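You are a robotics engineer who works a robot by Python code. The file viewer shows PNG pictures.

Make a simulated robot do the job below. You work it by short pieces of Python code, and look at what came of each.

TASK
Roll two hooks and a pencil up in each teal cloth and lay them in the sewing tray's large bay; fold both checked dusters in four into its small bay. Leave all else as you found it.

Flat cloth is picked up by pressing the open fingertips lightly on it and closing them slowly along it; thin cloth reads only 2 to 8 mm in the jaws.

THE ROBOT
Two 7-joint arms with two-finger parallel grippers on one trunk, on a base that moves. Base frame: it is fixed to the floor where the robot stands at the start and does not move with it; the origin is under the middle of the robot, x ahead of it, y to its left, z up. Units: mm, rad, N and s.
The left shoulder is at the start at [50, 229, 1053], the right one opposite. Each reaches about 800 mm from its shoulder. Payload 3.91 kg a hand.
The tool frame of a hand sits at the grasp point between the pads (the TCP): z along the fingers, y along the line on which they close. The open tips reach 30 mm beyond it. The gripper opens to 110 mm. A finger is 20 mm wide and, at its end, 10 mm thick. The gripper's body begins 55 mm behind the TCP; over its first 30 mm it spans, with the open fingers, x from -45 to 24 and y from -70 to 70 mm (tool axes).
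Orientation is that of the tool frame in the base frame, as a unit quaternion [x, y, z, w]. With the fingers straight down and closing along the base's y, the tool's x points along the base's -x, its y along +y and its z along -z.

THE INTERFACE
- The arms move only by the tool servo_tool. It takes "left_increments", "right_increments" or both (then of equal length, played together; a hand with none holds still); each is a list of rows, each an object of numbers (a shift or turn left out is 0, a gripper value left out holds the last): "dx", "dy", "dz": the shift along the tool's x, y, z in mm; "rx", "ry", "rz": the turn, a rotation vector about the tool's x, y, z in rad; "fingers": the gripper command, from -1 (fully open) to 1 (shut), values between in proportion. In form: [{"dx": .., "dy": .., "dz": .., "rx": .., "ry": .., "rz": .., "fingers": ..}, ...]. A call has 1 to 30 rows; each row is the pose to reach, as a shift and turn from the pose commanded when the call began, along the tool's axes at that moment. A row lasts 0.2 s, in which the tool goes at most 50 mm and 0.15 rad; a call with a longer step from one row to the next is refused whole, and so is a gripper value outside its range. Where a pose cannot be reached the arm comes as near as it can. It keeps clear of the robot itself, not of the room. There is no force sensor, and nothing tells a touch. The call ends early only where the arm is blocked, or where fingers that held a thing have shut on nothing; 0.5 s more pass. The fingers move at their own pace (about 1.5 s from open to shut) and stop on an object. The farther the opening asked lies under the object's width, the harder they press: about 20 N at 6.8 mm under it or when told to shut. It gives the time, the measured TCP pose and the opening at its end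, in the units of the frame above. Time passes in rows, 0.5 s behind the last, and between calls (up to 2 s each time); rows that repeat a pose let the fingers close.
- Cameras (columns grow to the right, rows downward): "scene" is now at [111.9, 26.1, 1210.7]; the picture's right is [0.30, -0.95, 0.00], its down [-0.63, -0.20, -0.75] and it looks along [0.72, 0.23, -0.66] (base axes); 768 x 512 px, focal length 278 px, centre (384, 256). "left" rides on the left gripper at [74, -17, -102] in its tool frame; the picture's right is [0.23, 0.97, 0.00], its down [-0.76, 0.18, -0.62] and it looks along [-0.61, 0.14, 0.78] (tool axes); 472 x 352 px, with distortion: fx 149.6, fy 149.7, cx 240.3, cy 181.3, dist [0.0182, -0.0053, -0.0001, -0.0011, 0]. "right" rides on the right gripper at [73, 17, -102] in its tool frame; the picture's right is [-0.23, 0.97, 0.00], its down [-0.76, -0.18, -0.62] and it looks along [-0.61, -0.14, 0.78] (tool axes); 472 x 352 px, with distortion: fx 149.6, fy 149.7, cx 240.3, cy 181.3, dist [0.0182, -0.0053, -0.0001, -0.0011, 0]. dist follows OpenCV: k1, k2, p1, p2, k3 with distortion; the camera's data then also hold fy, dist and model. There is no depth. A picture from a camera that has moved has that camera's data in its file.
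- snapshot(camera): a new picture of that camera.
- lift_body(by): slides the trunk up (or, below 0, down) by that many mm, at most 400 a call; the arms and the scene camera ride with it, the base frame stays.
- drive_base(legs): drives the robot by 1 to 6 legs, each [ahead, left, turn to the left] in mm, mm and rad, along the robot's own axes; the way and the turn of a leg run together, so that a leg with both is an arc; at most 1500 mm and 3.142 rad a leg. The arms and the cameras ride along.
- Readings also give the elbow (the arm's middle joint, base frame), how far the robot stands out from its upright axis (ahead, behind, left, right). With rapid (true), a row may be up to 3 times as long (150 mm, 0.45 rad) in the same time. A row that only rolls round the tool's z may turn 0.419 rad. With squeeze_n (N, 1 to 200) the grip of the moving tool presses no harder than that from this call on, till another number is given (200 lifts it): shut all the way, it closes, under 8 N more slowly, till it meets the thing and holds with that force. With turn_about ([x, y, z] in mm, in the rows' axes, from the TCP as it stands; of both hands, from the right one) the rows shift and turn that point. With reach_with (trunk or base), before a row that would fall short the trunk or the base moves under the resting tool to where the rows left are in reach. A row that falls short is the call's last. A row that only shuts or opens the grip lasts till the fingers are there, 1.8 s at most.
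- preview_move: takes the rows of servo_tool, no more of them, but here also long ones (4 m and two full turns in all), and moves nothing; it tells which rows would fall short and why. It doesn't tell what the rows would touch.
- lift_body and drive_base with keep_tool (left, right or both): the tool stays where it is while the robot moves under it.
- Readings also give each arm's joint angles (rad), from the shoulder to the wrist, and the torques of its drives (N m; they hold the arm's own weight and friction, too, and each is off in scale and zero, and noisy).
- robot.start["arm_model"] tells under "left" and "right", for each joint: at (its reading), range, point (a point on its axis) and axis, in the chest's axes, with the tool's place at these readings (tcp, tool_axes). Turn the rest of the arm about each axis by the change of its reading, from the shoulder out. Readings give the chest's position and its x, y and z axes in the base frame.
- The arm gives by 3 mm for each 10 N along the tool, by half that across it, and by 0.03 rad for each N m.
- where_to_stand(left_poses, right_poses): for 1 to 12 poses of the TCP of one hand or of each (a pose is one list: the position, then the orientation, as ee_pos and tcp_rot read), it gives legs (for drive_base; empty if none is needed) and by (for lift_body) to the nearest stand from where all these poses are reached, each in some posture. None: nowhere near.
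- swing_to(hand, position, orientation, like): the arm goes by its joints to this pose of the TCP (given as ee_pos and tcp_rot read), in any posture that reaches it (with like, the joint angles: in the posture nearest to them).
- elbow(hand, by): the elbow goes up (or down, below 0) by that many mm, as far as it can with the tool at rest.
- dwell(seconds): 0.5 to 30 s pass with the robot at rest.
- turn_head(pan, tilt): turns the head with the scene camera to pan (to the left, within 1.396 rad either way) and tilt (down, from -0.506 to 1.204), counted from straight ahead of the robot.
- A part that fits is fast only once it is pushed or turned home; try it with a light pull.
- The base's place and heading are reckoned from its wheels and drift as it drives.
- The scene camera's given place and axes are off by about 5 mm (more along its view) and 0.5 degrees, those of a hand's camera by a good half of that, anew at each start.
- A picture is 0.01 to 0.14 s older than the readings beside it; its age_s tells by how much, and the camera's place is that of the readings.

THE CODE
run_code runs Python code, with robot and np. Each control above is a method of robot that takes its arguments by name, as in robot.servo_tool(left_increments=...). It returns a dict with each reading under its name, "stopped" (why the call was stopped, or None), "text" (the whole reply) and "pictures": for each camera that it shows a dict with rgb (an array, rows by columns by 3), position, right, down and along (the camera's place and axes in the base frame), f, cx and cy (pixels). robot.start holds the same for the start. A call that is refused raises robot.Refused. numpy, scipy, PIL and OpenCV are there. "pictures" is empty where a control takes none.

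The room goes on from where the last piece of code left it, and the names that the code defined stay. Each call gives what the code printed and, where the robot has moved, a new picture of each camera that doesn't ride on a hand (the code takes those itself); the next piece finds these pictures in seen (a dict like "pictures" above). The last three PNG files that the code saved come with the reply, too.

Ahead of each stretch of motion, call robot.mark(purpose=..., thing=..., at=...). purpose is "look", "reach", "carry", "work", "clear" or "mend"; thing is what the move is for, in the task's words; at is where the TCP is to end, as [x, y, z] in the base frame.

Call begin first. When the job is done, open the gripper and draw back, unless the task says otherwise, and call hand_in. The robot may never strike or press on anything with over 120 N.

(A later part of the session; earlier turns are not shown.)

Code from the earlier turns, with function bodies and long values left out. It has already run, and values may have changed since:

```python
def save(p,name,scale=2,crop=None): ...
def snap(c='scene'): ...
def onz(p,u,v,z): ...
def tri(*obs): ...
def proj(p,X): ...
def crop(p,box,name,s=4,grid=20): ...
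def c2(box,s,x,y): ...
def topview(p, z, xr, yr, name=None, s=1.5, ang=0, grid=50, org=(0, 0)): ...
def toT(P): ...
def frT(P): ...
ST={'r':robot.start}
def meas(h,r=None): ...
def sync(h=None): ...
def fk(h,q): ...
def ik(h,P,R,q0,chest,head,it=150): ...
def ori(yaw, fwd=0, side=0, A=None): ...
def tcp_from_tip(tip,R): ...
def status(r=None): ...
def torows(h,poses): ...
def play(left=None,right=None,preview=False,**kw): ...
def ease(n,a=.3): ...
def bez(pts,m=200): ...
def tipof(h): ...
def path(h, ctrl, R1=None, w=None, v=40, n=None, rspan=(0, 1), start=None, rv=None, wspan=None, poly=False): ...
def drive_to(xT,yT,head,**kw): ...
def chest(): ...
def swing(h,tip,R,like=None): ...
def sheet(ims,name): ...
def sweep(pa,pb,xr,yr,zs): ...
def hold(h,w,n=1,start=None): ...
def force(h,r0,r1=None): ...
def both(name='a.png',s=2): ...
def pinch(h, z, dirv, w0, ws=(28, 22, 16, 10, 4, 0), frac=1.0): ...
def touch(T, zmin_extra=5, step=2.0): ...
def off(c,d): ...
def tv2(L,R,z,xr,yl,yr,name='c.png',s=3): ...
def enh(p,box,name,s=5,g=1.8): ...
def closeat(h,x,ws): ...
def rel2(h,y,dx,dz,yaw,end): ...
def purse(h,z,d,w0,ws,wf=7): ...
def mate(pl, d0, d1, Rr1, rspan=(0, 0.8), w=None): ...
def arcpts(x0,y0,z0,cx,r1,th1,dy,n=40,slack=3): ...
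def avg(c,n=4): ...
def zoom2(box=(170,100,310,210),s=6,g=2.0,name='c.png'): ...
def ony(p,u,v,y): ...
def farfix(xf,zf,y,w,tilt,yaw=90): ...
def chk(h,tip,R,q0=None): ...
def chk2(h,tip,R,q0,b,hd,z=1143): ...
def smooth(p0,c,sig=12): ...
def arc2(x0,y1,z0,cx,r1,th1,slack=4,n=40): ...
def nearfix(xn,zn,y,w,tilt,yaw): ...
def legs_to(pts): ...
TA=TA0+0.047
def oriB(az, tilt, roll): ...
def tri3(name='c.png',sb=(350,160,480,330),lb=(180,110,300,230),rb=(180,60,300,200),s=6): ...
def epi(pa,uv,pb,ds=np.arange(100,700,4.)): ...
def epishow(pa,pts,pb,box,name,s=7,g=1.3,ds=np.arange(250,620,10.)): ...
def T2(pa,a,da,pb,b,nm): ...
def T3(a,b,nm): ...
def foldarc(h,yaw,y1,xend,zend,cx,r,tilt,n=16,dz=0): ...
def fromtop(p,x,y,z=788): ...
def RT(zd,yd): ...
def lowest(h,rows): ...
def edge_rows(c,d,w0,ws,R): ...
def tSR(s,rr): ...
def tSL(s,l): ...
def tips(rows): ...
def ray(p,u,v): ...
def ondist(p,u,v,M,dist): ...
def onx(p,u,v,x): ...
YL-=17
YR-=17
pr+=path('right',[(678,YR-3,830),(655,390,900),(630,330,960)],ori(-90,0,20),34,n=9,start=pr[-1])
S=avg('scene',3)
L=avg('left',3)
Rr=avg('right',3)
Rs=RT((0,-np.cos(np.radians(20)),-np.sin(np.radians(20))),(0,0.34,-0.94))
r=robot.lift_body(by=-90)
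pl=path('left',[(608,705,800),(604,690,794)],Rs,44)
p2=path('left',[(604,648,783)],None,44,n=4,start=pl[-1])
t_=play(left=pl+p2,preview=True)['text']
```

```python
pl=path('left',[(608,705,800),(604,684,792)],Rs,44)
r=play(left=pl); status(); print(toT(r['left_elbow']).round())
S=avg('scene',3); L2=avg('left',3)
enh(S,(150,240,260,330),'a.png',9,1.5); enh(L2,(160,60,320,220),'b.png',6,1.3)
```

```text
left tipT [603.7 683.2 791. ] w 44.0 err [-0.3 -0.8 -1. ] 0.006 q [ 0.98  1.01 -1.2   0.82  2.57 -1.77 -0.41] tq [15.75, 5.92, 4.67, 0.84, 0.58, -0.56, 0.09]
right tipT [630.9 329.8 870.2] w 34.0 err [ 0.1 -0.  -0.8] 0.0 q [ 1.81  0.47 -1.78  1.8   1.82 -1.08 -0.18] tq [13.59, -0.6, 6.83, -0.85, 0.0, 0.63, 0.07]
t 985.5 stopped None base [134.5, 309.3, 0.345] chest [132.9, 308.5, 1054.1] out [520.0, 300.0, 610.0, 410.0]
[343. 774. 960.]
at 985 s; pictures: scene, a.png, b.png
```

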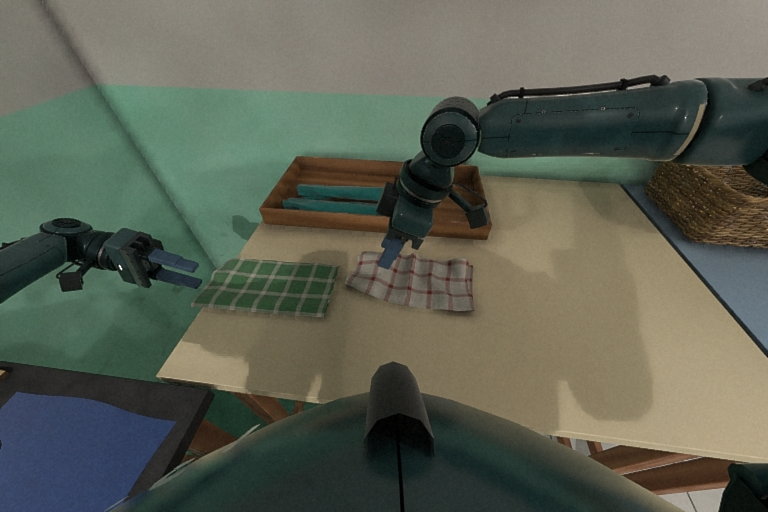

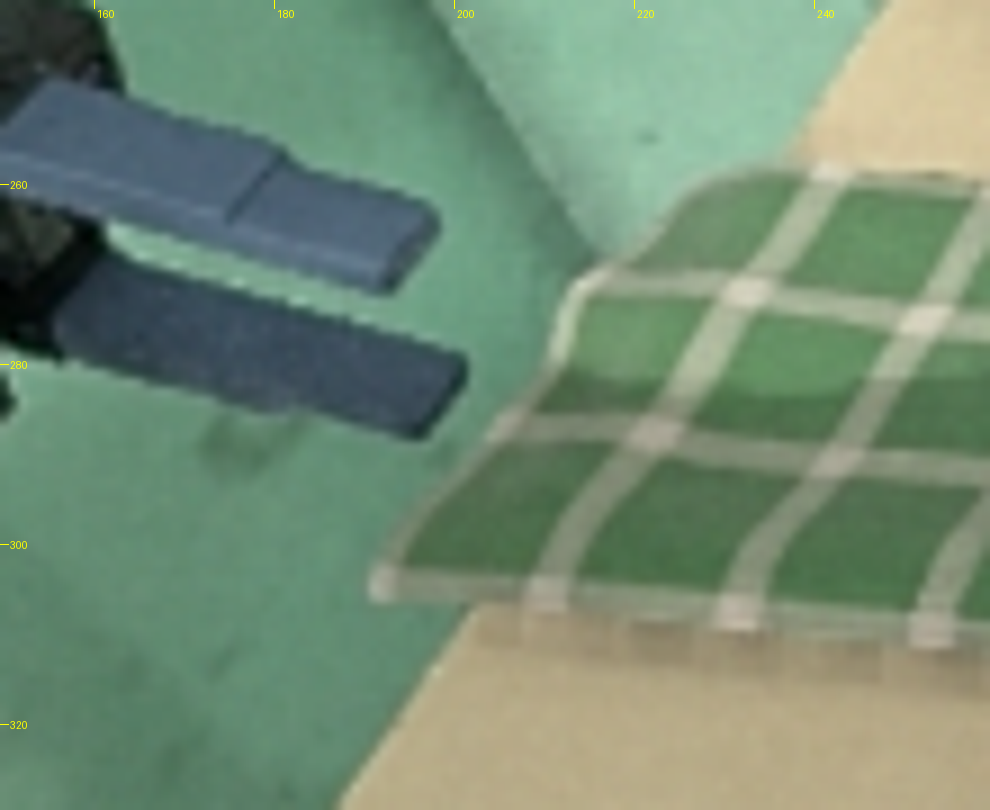

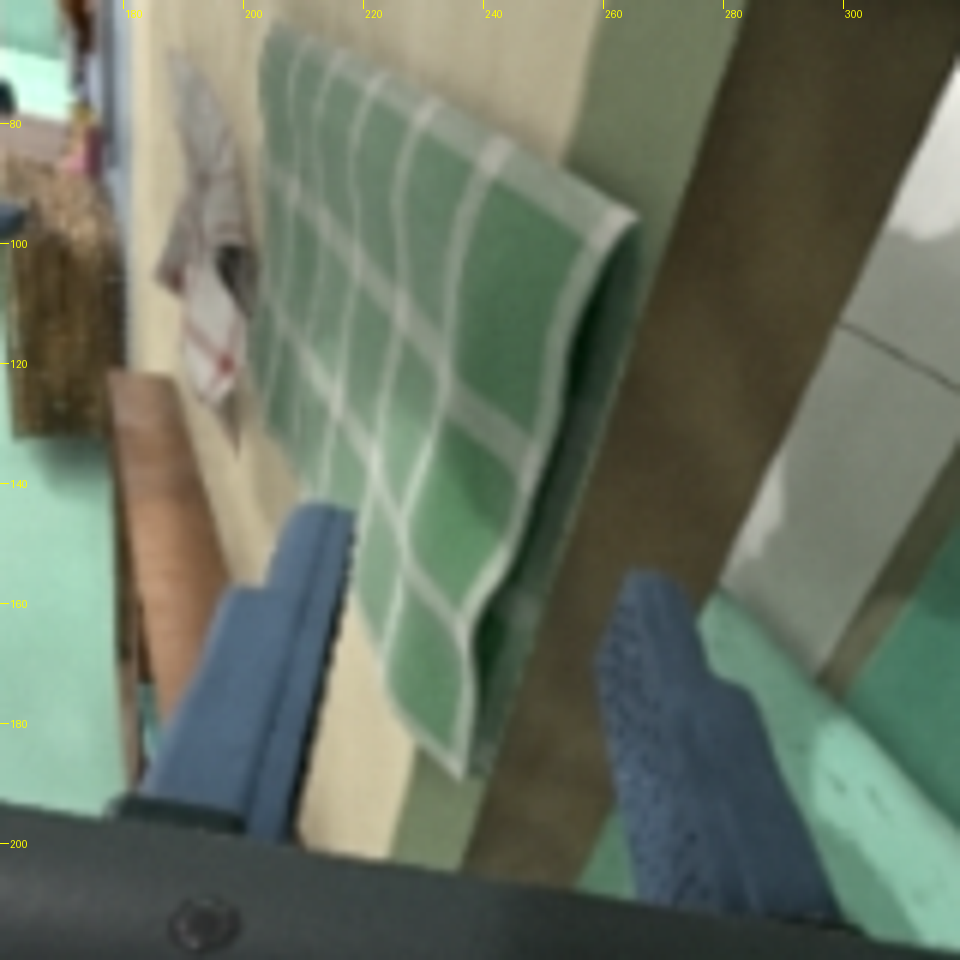

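```python
Lold=L; L=L2
def t2(pa,a,pb,b):
    X,e=tri((pa,*a),(pb,*b)); return toT(X).round(1).tolist(),round(e[0],1)
for nm,tp,l2,s in [('mark3',(586,627),(234,123),(222.5,288)),('mark2',(624,627),(227,150),(232.5,272)),('edge3',(587,668),(247,136),(205.5,287)),('edge2',(624,665),(237,165),(214.5,271)),('foldc',(548,670),(263,97),(191.5,304))]:
    print(nm,t2(Lold,fromtop(Lold,*tp,785),L,l2),tSL(s,l2))
# table edge: plane intersection of the two image lines
def plane(p,a,b):
    o,d1=ray(p,*a); _,d2=ray(p,*b); n=np.cross(d1,d2); n/=np.linalg.norm(n); nT=toT(o+n)-toT(o); return nT,nT@toT(o)
for nm,la,lb in [('top',((259,64),(225,200)),(fromtop(Lold,520,650.5,785),fromtop(Lold,700,649,785))),('under',((282.5,62),(237,200)),(fromtop(Lold,520,669,785),fromtop(Lold,700,668,785)))]:
    n1,c1=plane(L,*la); n2,c2=plane(Lold,*lb)
    print(nm,np.linalg.solve(np.array([n1,n2,[1,0,0]]),[c1,c2,604]).round(1))
for z in (780,782,784): print(z,toT(onz(L,259,64,z)).round(),toT(onz(L,225,200,z)).round())
```

```text
mark3 ([587.5, 626.7, 783.6], 1.5) ([587.0, 630.0, 784.0], 1.1)
mark2 ([624.1, 628.9, 786.2], 0.8) ([624.0, 629.0, 786.0], 0.6)
edge3 ([587.6, 664.9, 781.0], 0.1) ([587.0, 665.0, 781.0], 0.8)
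edge2 ([624.7, 664.1, 783.4], 0.4) ([623.0, 667.0, 784.0], 0.4)
foldc ([548.7, 663.1, 775.2], 1.4) ([549.0, 670.0, 779.0], 0.4)
top [604.  642.8 777.1]
under [604.  645.4 755.6]
780 [528. 649. 780.] [704. 649. 780.]
782 [528. 653. 782.] [699. 653. 782.]
784 [528. 657. 784.] [694. 657. 784.]
at 985 s; pictures: none, as the robot has not moved
```

```python
r0=ST['r']
pl=path('left',[(605,647,781.5)],None,44,n=5); pl+=hold('left',20,1,start=pl[-1]); pl+=hold('left',0,1,start=pl[-1])
r=play(left=pl); status(); print(force('left',r0))
S=avg('scene',2); L=avg('left',2)
enh(S,(170,240,280,330),'a.png',9,1.5); enh(L,(160,60,320,220),'b.png',6,1.3)
```

```text
left tipT [604.7 646.4 780.9] w 3.5 err [-0.3 -0.6 -0.7] 0.006 q [ 0.92  1.03 -1.19  0.99  2.58 -1.64 -0.37] tq [13.5, 6.78, 4.56, 1.33, 0.29, -0.19, 0.09]
right tipT [630.8 329.7 870.3] w 34.0 err [ 0.1 -0.1 -0.7] 0.0 q [ 1.81  0.47 -1.78  1.8   1.82 -1.08 -0.18] tq [13.3, -0.39, 6.54, -1.33, 0.01, 0.62, 0.06]
t 992.5 stopped None base [134.5, 309.3, 0.345] chest [132.8, 308.3, 1054.1] out [520.0, 300.0, 570.0, 410.0]
[ 0.8  0.2 -1.9]
at 993 s; pictures: scene, a.png, b.png
```

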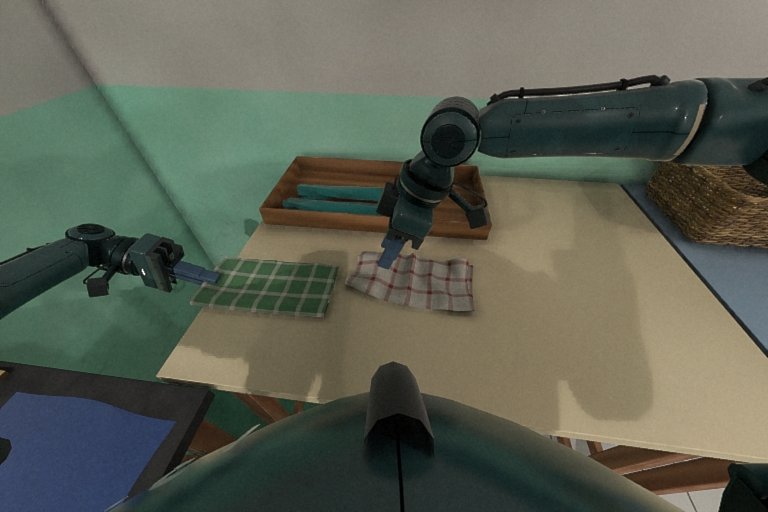

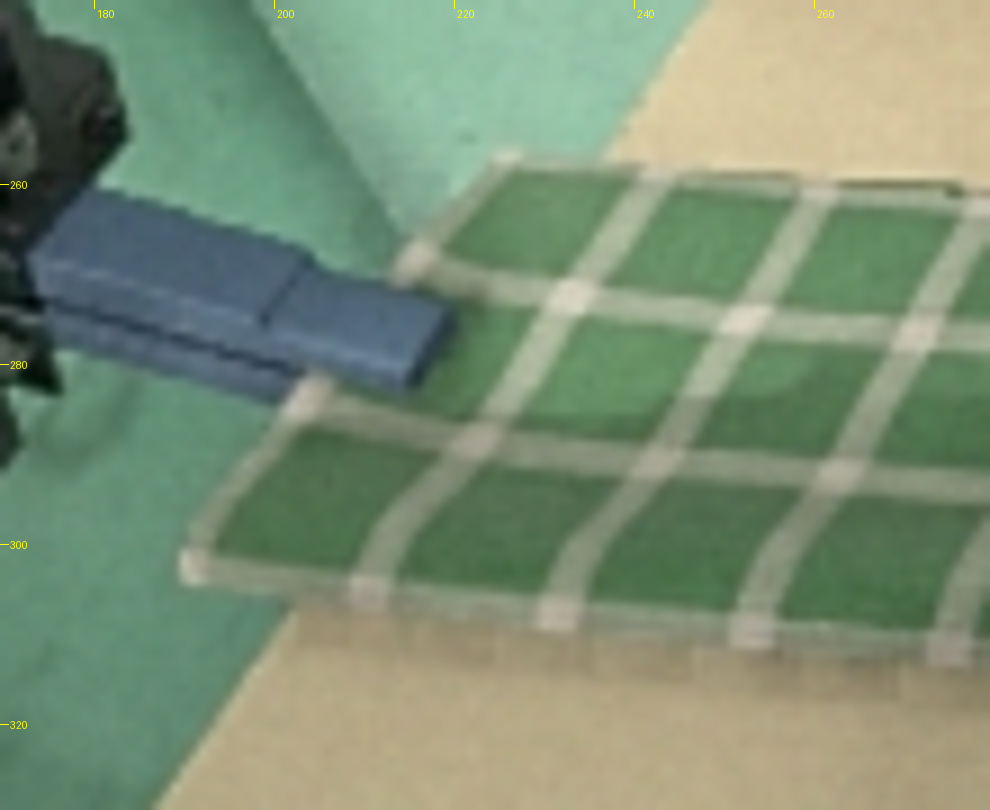

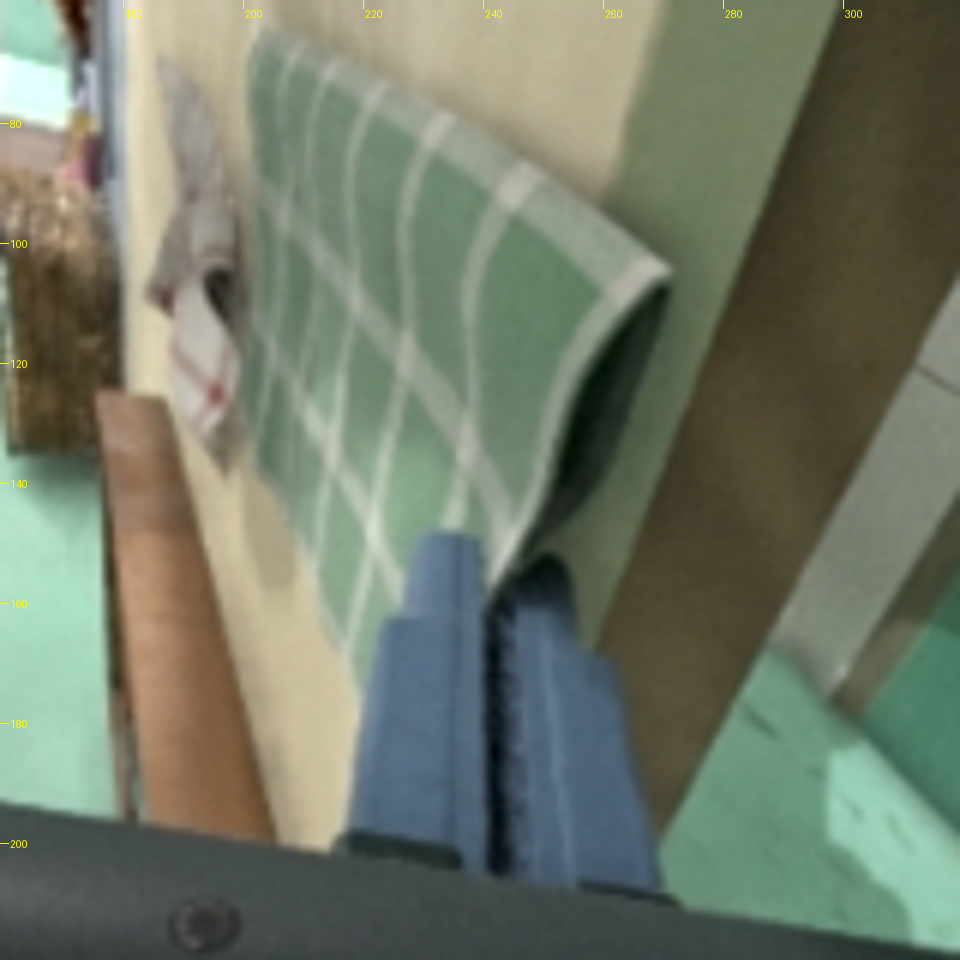

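```python
def RS(s): 
    s=np.radians(s); return RT((0,np.sin(s),-np.cos(s)),(0,np.cos(s),np.sin(s)))
robot.mark(purpose='work',thing='green checked duster',at=frT([605,742,890]).round().tolist())
pl=path('left',[(605,675,800),(605,705,832),(605,725,864)],RS(-32),0,n=12)
t_=play(left=pl,preview=True)['text']
assert 'every' in t_ and 'short' not in t_
r=play(left=pl); status()
S=avg('scene',3); L=avg('left',3)
a=topview(S,789,(500,720),(440,740),'a.png',s=3.5,ang=TA,grid=20)
b=topview(L,784,(500,720),(440,740),'b.png',s=3.5,ang=TA,grid=20)
```

```text
every row is in reach
left tipT [604.6 724.4 863.5] w 3.0 err [-0.3 -0.6 -0.5] 0.006 q [ 1.35  1.21 -1.26  1.29  2.03 -1.67 -0.01] tq [14.51, 1.93, 6.07, 0.46, 0.32, -0.12, 0.15]
right tipT [630.8 329.7 870.2] w 34.0 err [ 0.1 -0.1 -0.8] 0.0 q [ 1.81  0.47 -1.78  1.8   1.82 -1.08 -0.18] tq [13.34, -0.77, 6.54, -1.24, 0.03, 0.59, 0.09]
t 995.2 stopped None base [134.5, 309.3, 0.345] chest [133.2, 308.3, 1052.5] out [520.0, 300.0, 580.0, 410.0]
at 995 s; pictures: scene, a.png, b.png
```

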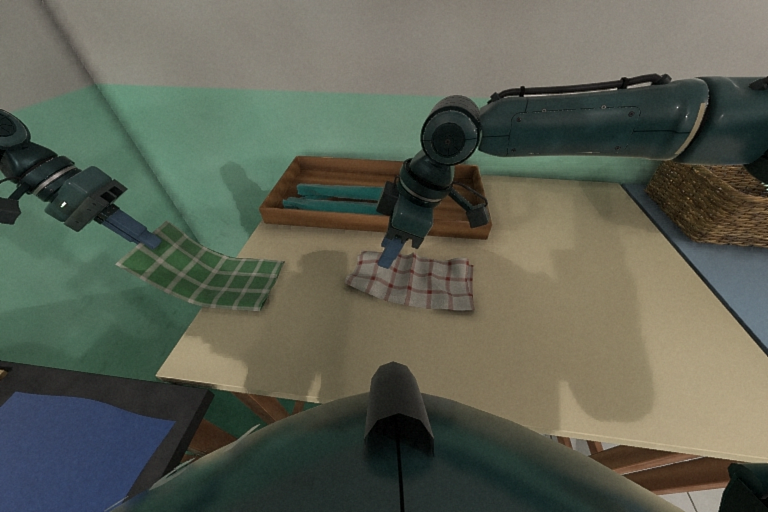

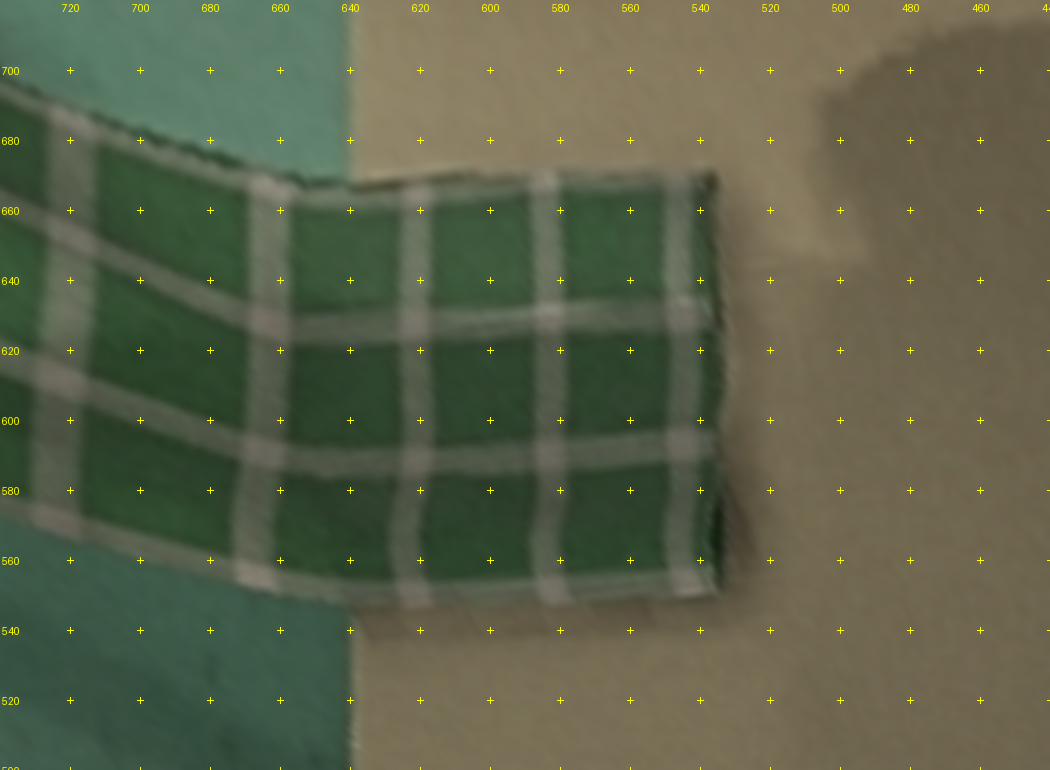

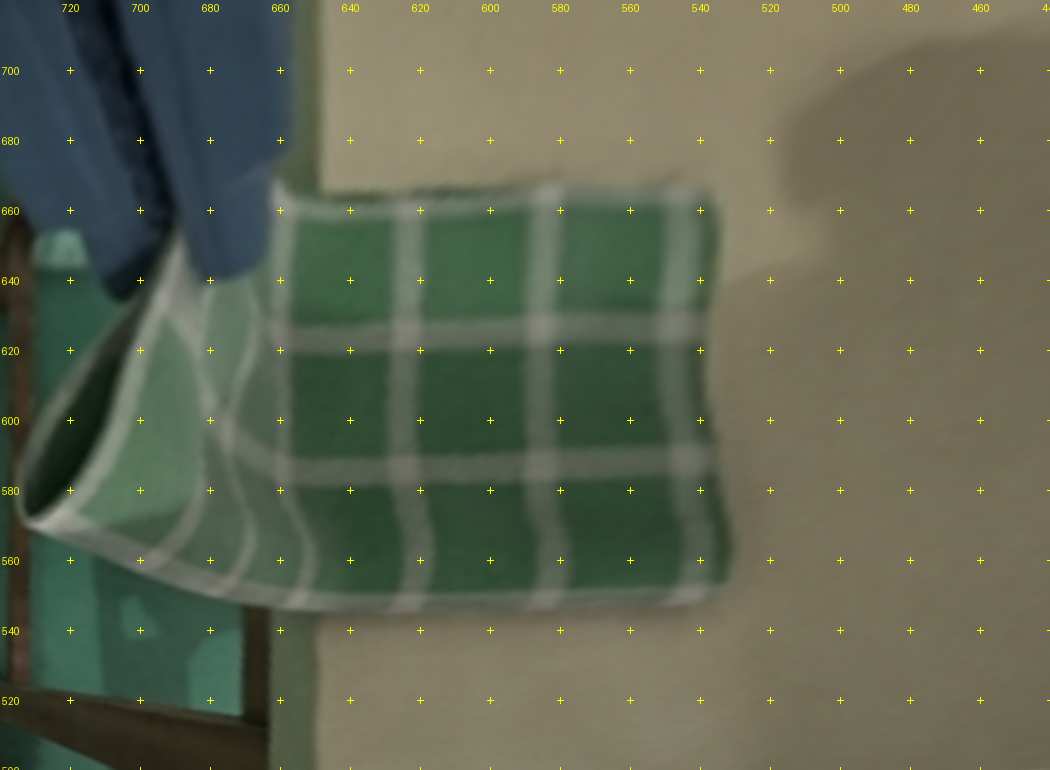

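```python
robot.mark(purpose='work',thing='green checked duster',at=frT([605,570,832]).round().tolist())
pl=path('left',[(605,738,865)],None,0,n=3); pl+=hold('left',0,1,start=pl[-1])
arc=[(722,880),(695,888),(665,884),(638,871),(613,849),(595,826),(585,808)]
pl+=path('left',[(605,y,z) for y,z in arc],RS(24),0,n=18,poly=True,start=pl[-1],rspan=(0.05,0.95))
print(lowest('left',pl)[-1])
t_=play(left=pl,preview=True)['text']
assert 'every' in t_ and 'short' not in t_
r=play(left=pl); status()
S=avg('scene',3); L=avg('left',3)
a=topview(S,792,(500,720),(490,720),'a.png',s=4,ang=TA,grid=20)
enh(L,(140,60,340,220),'b.png',5,1.4)
Rr=avg('right',3); enh(Rr,(170,110,310,210),'c.png',6,1.4)
```

```text
[650, 486, 857]
every row is in reach
left tipT [605.  584.4 807. ] w 3.0 err [ 0.2 -0.7 -1. ] 0.007 q [ 1.51  0.77 -1.64  1.89  1.26 -1.84  0.98] tq [16.39, -0.38, 5.76, 0.33, -0.09, -0.37, 0.07]
right tipT [630.9 329.8 870.2] w 34.0 err [ 0.2 -0.  -0.8] 0.0 q [ 1.81  0.47 -1.78  1.8   1.82 -1.08 -0.18] tq [13.66, -0.18, 6.44, -1.13, 0.04, 0.63, 0.02]
t 1000.2 stopped None base [134.5, 309.3, 0.345] chest [133.2, 308.4, 1052.9] out [490.0, 300.0, 490.0, 410.0]
at 1000 s; pictures: scene, a.png, b.png, c.png
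```

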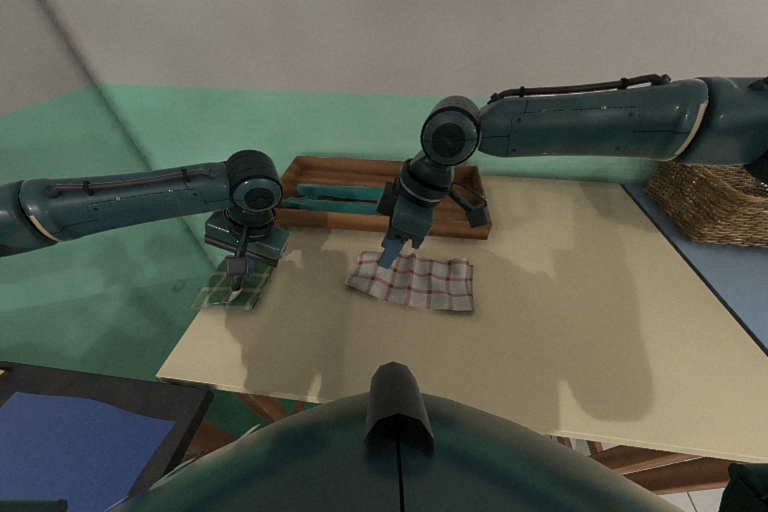

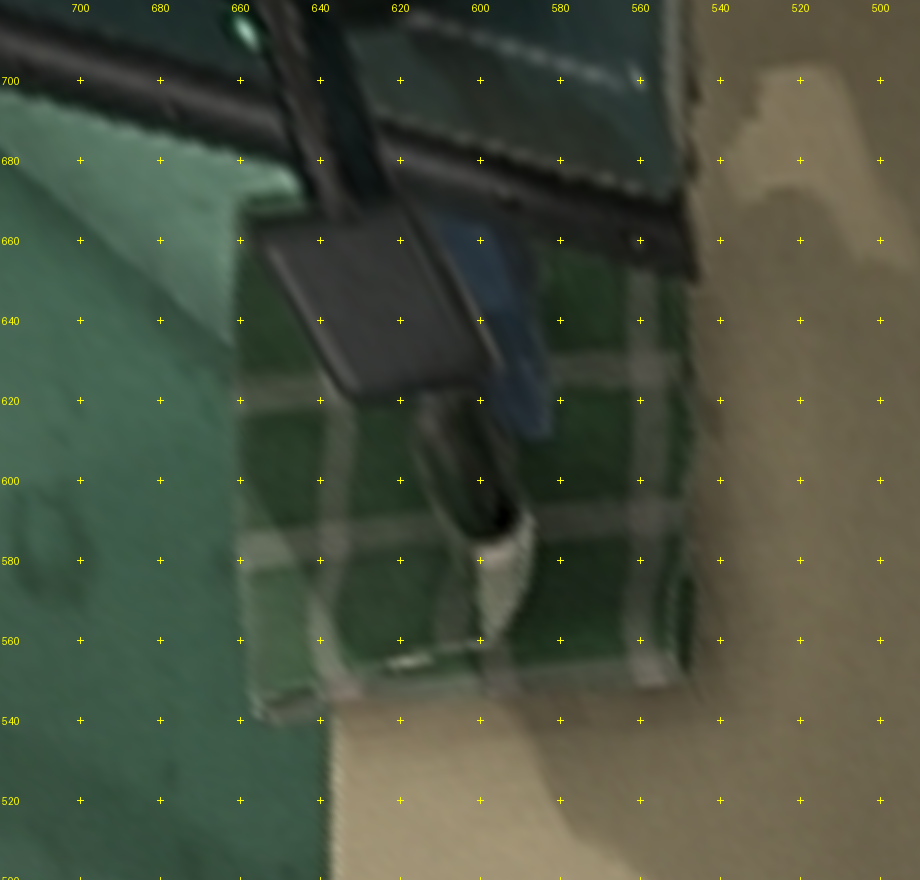

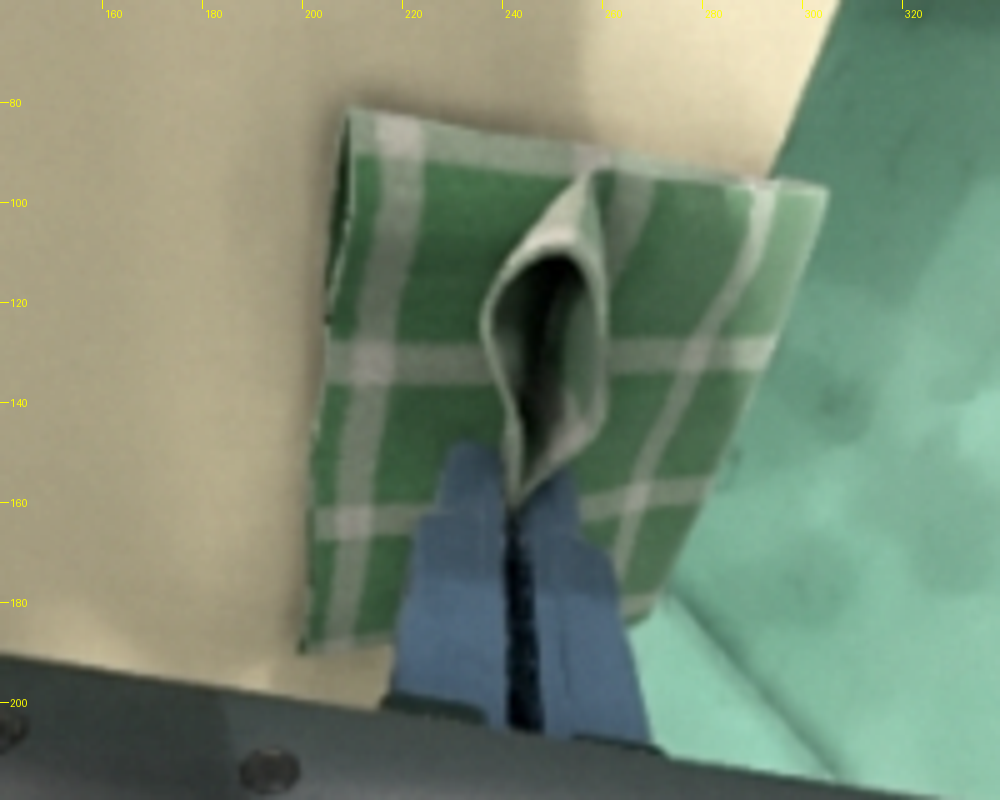

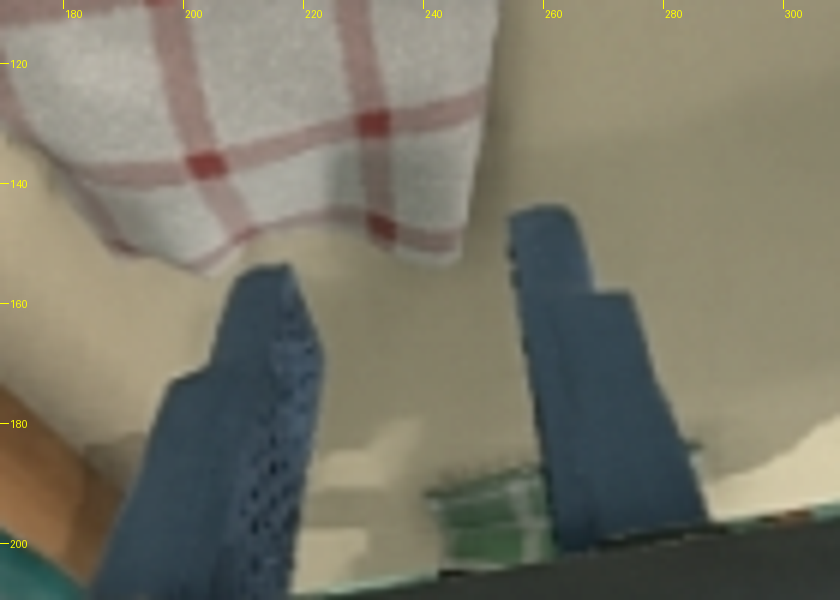

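```python
pl=path('left',[(605,569,799)],RS(27),0,n=4)
r=play(left=pl); status()
S=avg('scene',3); L=avg('left',3)
a=topview(S,792,(500,720),(490,720),'a.png',s=4,ang=TA,grid=20)
b=topview(L,787,(500,720),(490,720),'b.png',s=4,ang=TA,grid=20)
```

```text
left tipT [605.2 568.7 798.3] w 3.0 err [ 0.4 -0.4 -0.7] 0.005 q [ 1.58  0.69 -1.77  1.88  1.3  -1.8   1.06] tq [17.54, -0.84, 5.57, 0.47, -0.11, -0.45, 0.03]
right tipT [630.8 329.7 869.9] w 34.0 err [ 0.1 -0.1 -1.1] 0.0 q [ 1.81  0.47 -1.78  1.8   1.82 -1.08 -0.18] tq [14.22, -0.48, 6.86, -1.32, 0.09, 0.57, 0.01]
t 1001.6 stopped None base [134.5, 309.3, 0.345] chest [133.2, 308.3, 1052.5] out [490.0, 300.0, 480.0, 410.0]
at 1002 s; pictures: scene, a.png, b.png
```

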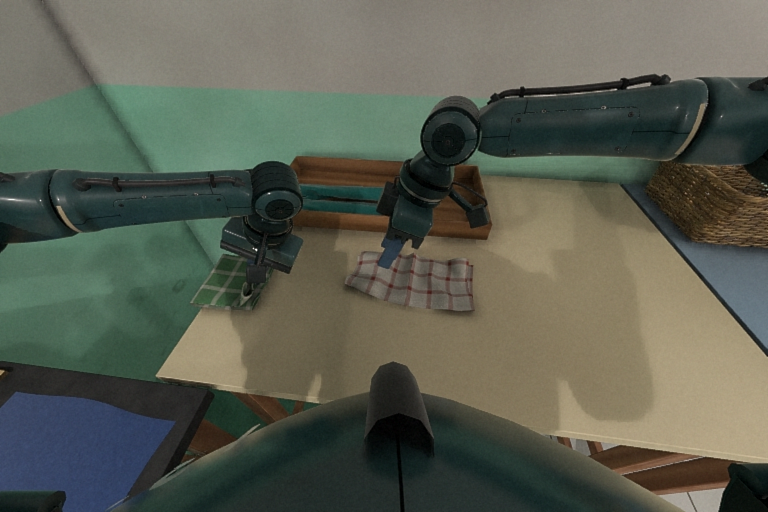

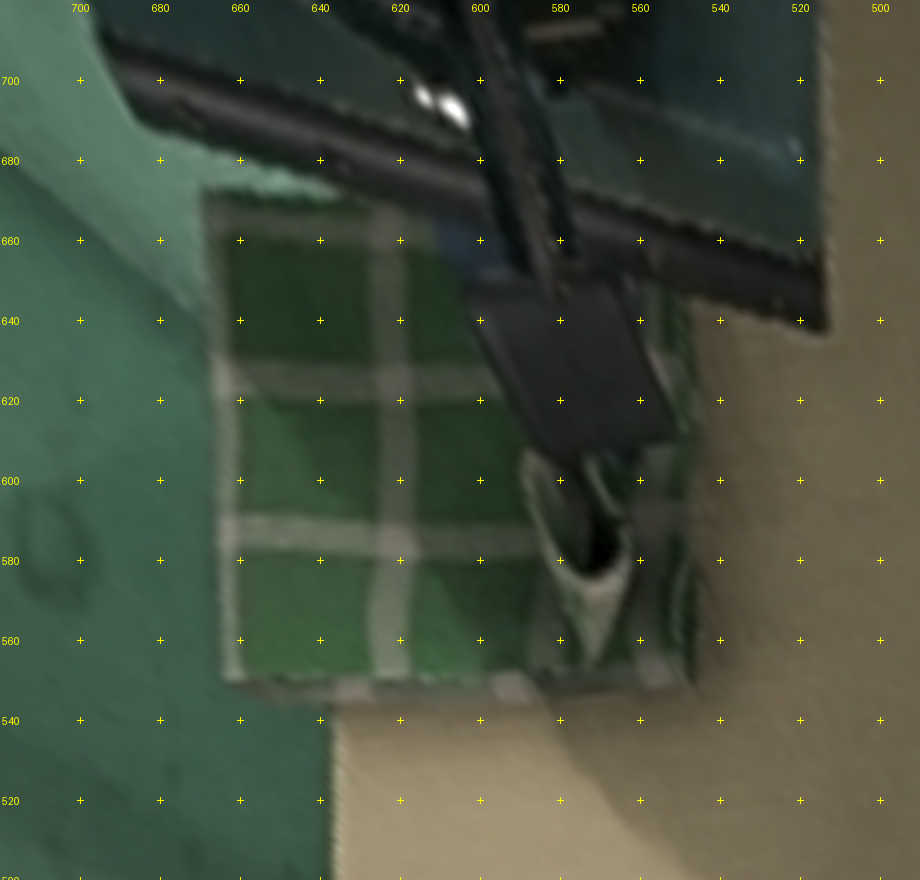

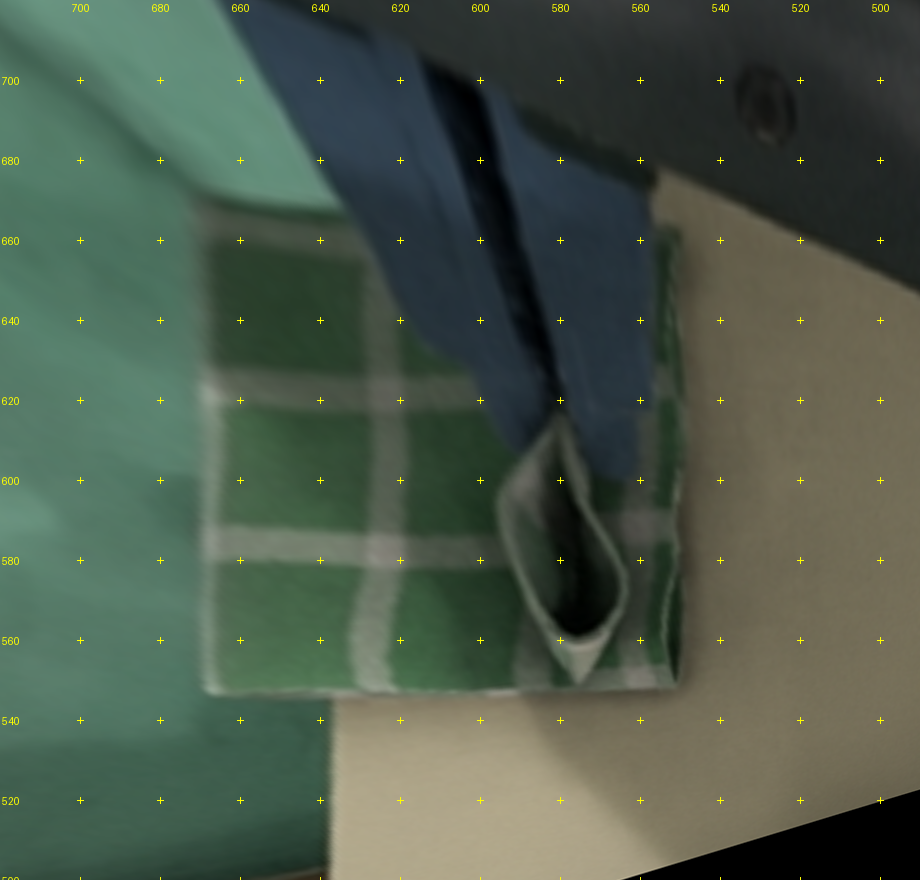

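```python
robot.mark(purpose='clear',thing='green checked duster',at=frT([605,560,870]).round().tolist())
pl=hold('left',18,1)
pl+=path('left',[(605,535,799)],RS(14),18,n=5,start=pl[-1])
pl+=path('left',[(605,534,830),(605,580,872),(605,650,875)],RS(-25),40,n=9,start=pl[-1])
r=play(left=pl); status()
S=avg('scene',3); L=avg('left',3)
a=topview(S,792,(500,720),(490,720),'a.png',s=4,ang=TA,grid=20)
b=topview(L,787,(500,720),(490,720),'b.png',s=4,ang=TA,grid=20)
```

```text
left tipT [605.  649.3 874.7] w 40.0 err [ 0.1 -0.7 -0.3] 0.004 q [ 1.5   1.21 -1.42  1.6   1.97 -1.54  0.28] tq [14.48, 0.27, 5.88, 0.47, 0.33, 0.22, 0.09]
right tipT [630.9 329.7 870.6] w 34.0 err [ 0.2 -0.1 -0.4] 0.0 q [ 1.81  0.47 -1.78  1.8   1.82 -1.08 -0.18] tq [12.99, -0.81, 6.26, -1.14, -0.11, 0.73, 0.06]
t 1005.5 stopped None base [134.5, 309.3, 0.345] chest [133.0, 308.2, 1054.0] out [510.0, 300.0, 570.0, 410.0]
at 1006 s; pictures: scene, a.png, b.png
```

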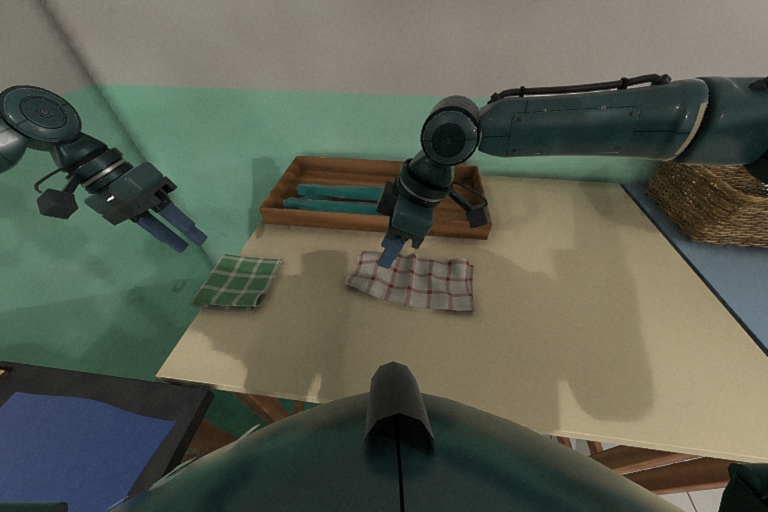

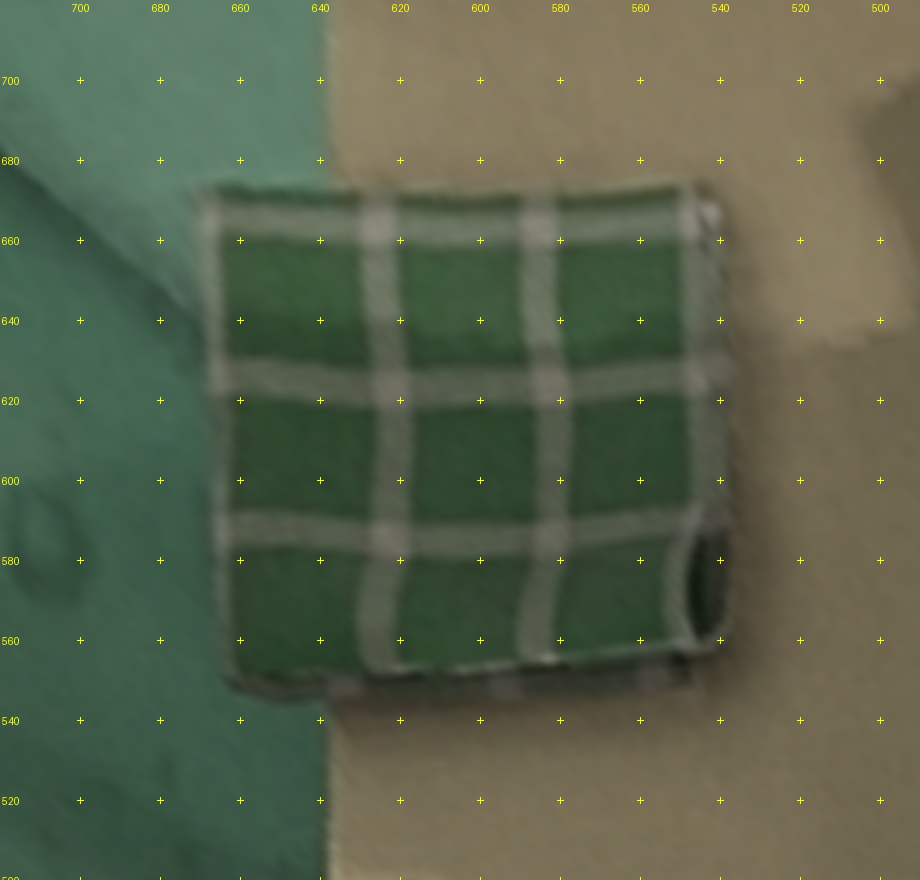

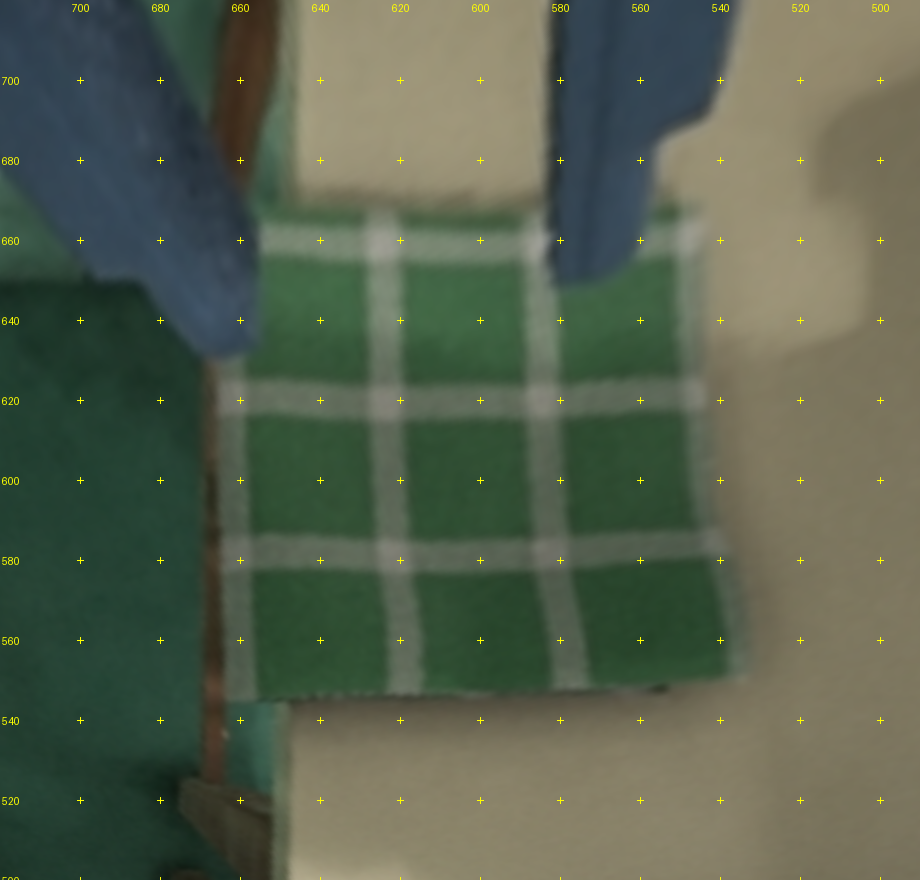

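```python
robot.mark(purpose='reach',thing='green checked duster',at=frT([606,676,794]).round().tolist())
pl=path('left',[(606,700,845),(606,702,803),(606,684,794)],RS(-70),48,n=10,rspan=(0,0.8))
t_=play(left=pl,preview=True)['text']
assert 'every' in t_ and 'short' not in t_
r=play(left=pl); status()
S=avg('scene',3); L=avg('left',3)
enh(S,(170,240,280,330),'a.png',9,1.5); enh(L,(160,60,320,220),'b.png',6,1.3)
```

```text
every row is in reach
left tipT [605.5 683.7 792.8] w 48.0 err [-0.5 -0.3 -1.2] 0.003 q [ 1.04  1.01 -1.32  0.81  2.63 -1.76 -0.44] tq [15.5, 4.76, 4.64, 1.01, 0.63, -0.38, 0.12]
right tipT [630.9 329.8 870.2] w 34.0 err [ 0.1 -0.  -0.8] 0.0 q [ 1.81  0.47 -1.78  1.8   1.82 -1.08 -0.18] tq [13.54, -0.79, 6.46, -1.26, 0.03, 0.64, 0.03]
t 1007.9 stopped None base [134.5, 309.3, 0.345] chest [133.0, 308.3, 1053.8] out [530.0, 300.0, 610.0, 410.0]
at 1008 s; pictures: scene, a.png, b.png
```

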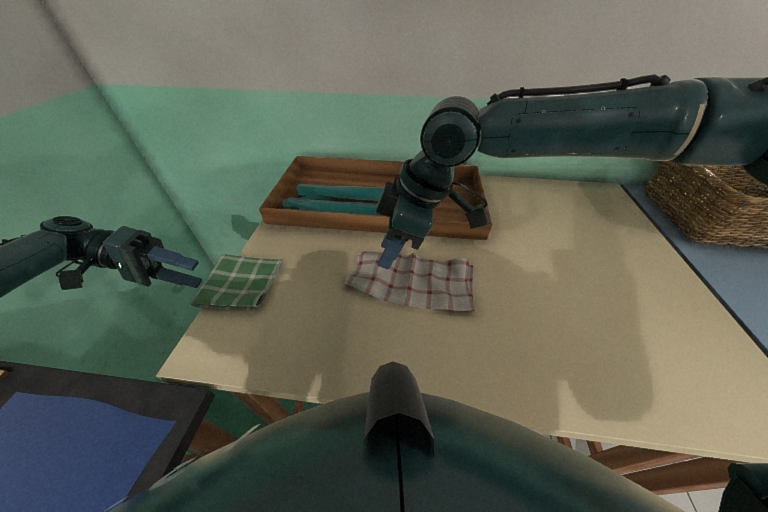

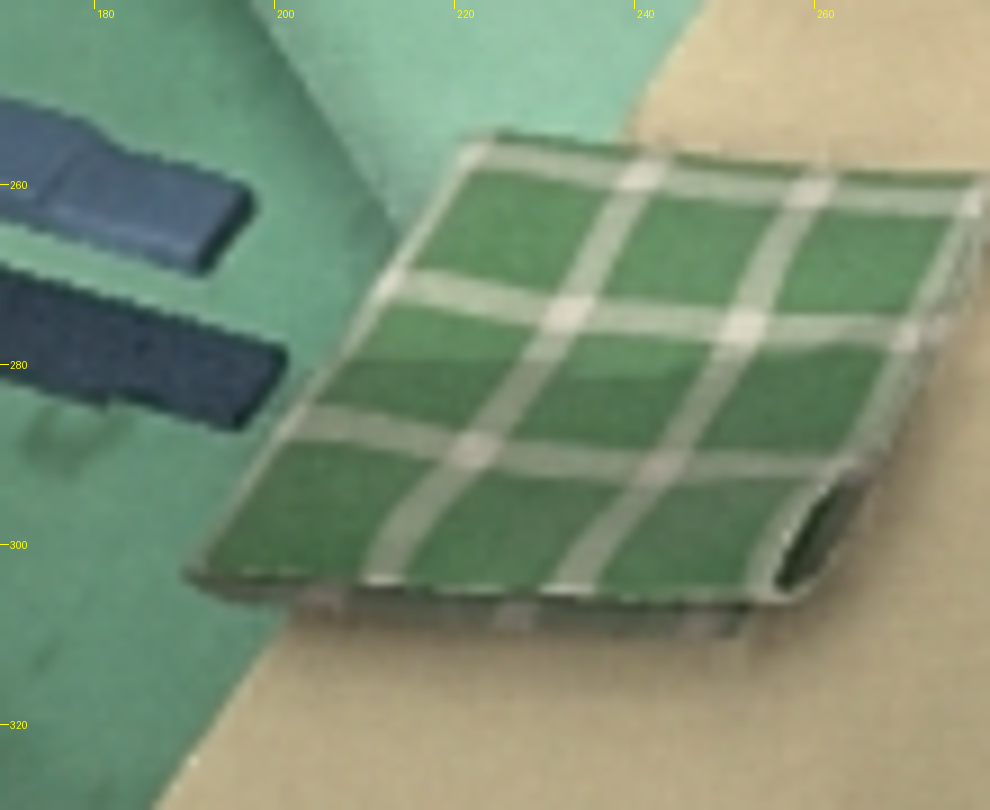

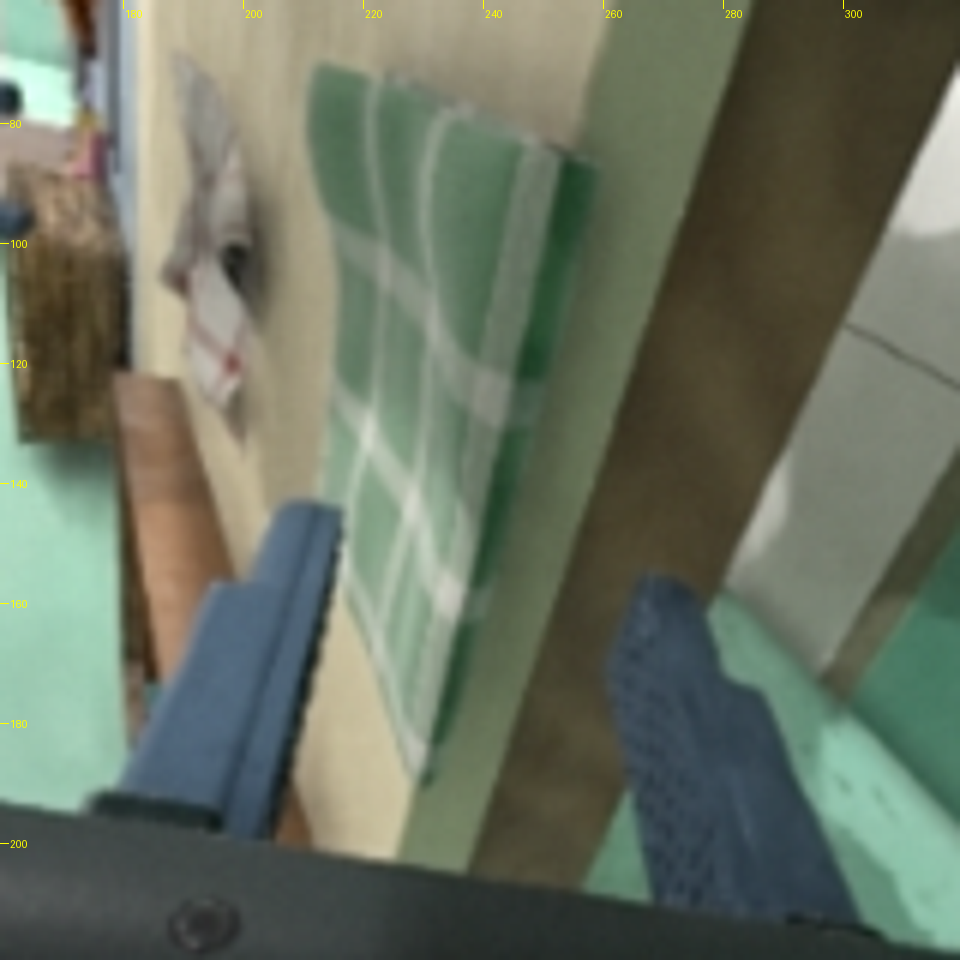

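```python
print(tSL((202,286),(243,126)),tSL((212.5,271.5),(235,160)))
r0=ST['r']
pl=path('left',[(606,646.5,783.5)],None,48,n=5); pl+=hold('left',24,1,start=pl[-1]); pl+=hold('left',0,1,start=pl[-1])
r=play(left=pl); status(); print(force('left',r0))
S=avg('scene',2); L=avg('left',2)
enh(S,(170,240,280,330),'a.png',9,1.5); enh(L,(160,60,320,220),'b.png',6,1.3)
```

```text
([580.0, 664.0, 790.0], 0.5) ([618.0, 666.0, 789.0], 1.0)
left tipT [606.1 646.2 783.3] w 5.0 err [ 0.1 -0.2 -0.3] 0.004 q [ 0.95  1.03 -1.23  0.99  2.6  -1.64 -0.38] tq [13.71, 6.95, 4.59, 0.96, 0.35, -0.21, 0.12]
right tipT [630.8 329.7 870.2] w 34.0 err [ 0.1 -0.1 -0.8] 0.0 q [ 1.81  0.47 -1.78  1.8   1.82 -1.08 -0.18] tq [13.62, -0.63, 6.82, -0.86, 0.03, 0.59, 0.07]
t 1010.5 stopped None base [134.5, 309.3, 0.345] chest [133.0, 308.2, 1054.2] out [520.0, 300.0, 570.0, 410.0]
[ 0.2  2.6 -0.8]
at 1011 s; pictures: scene, a.png, b.png
```

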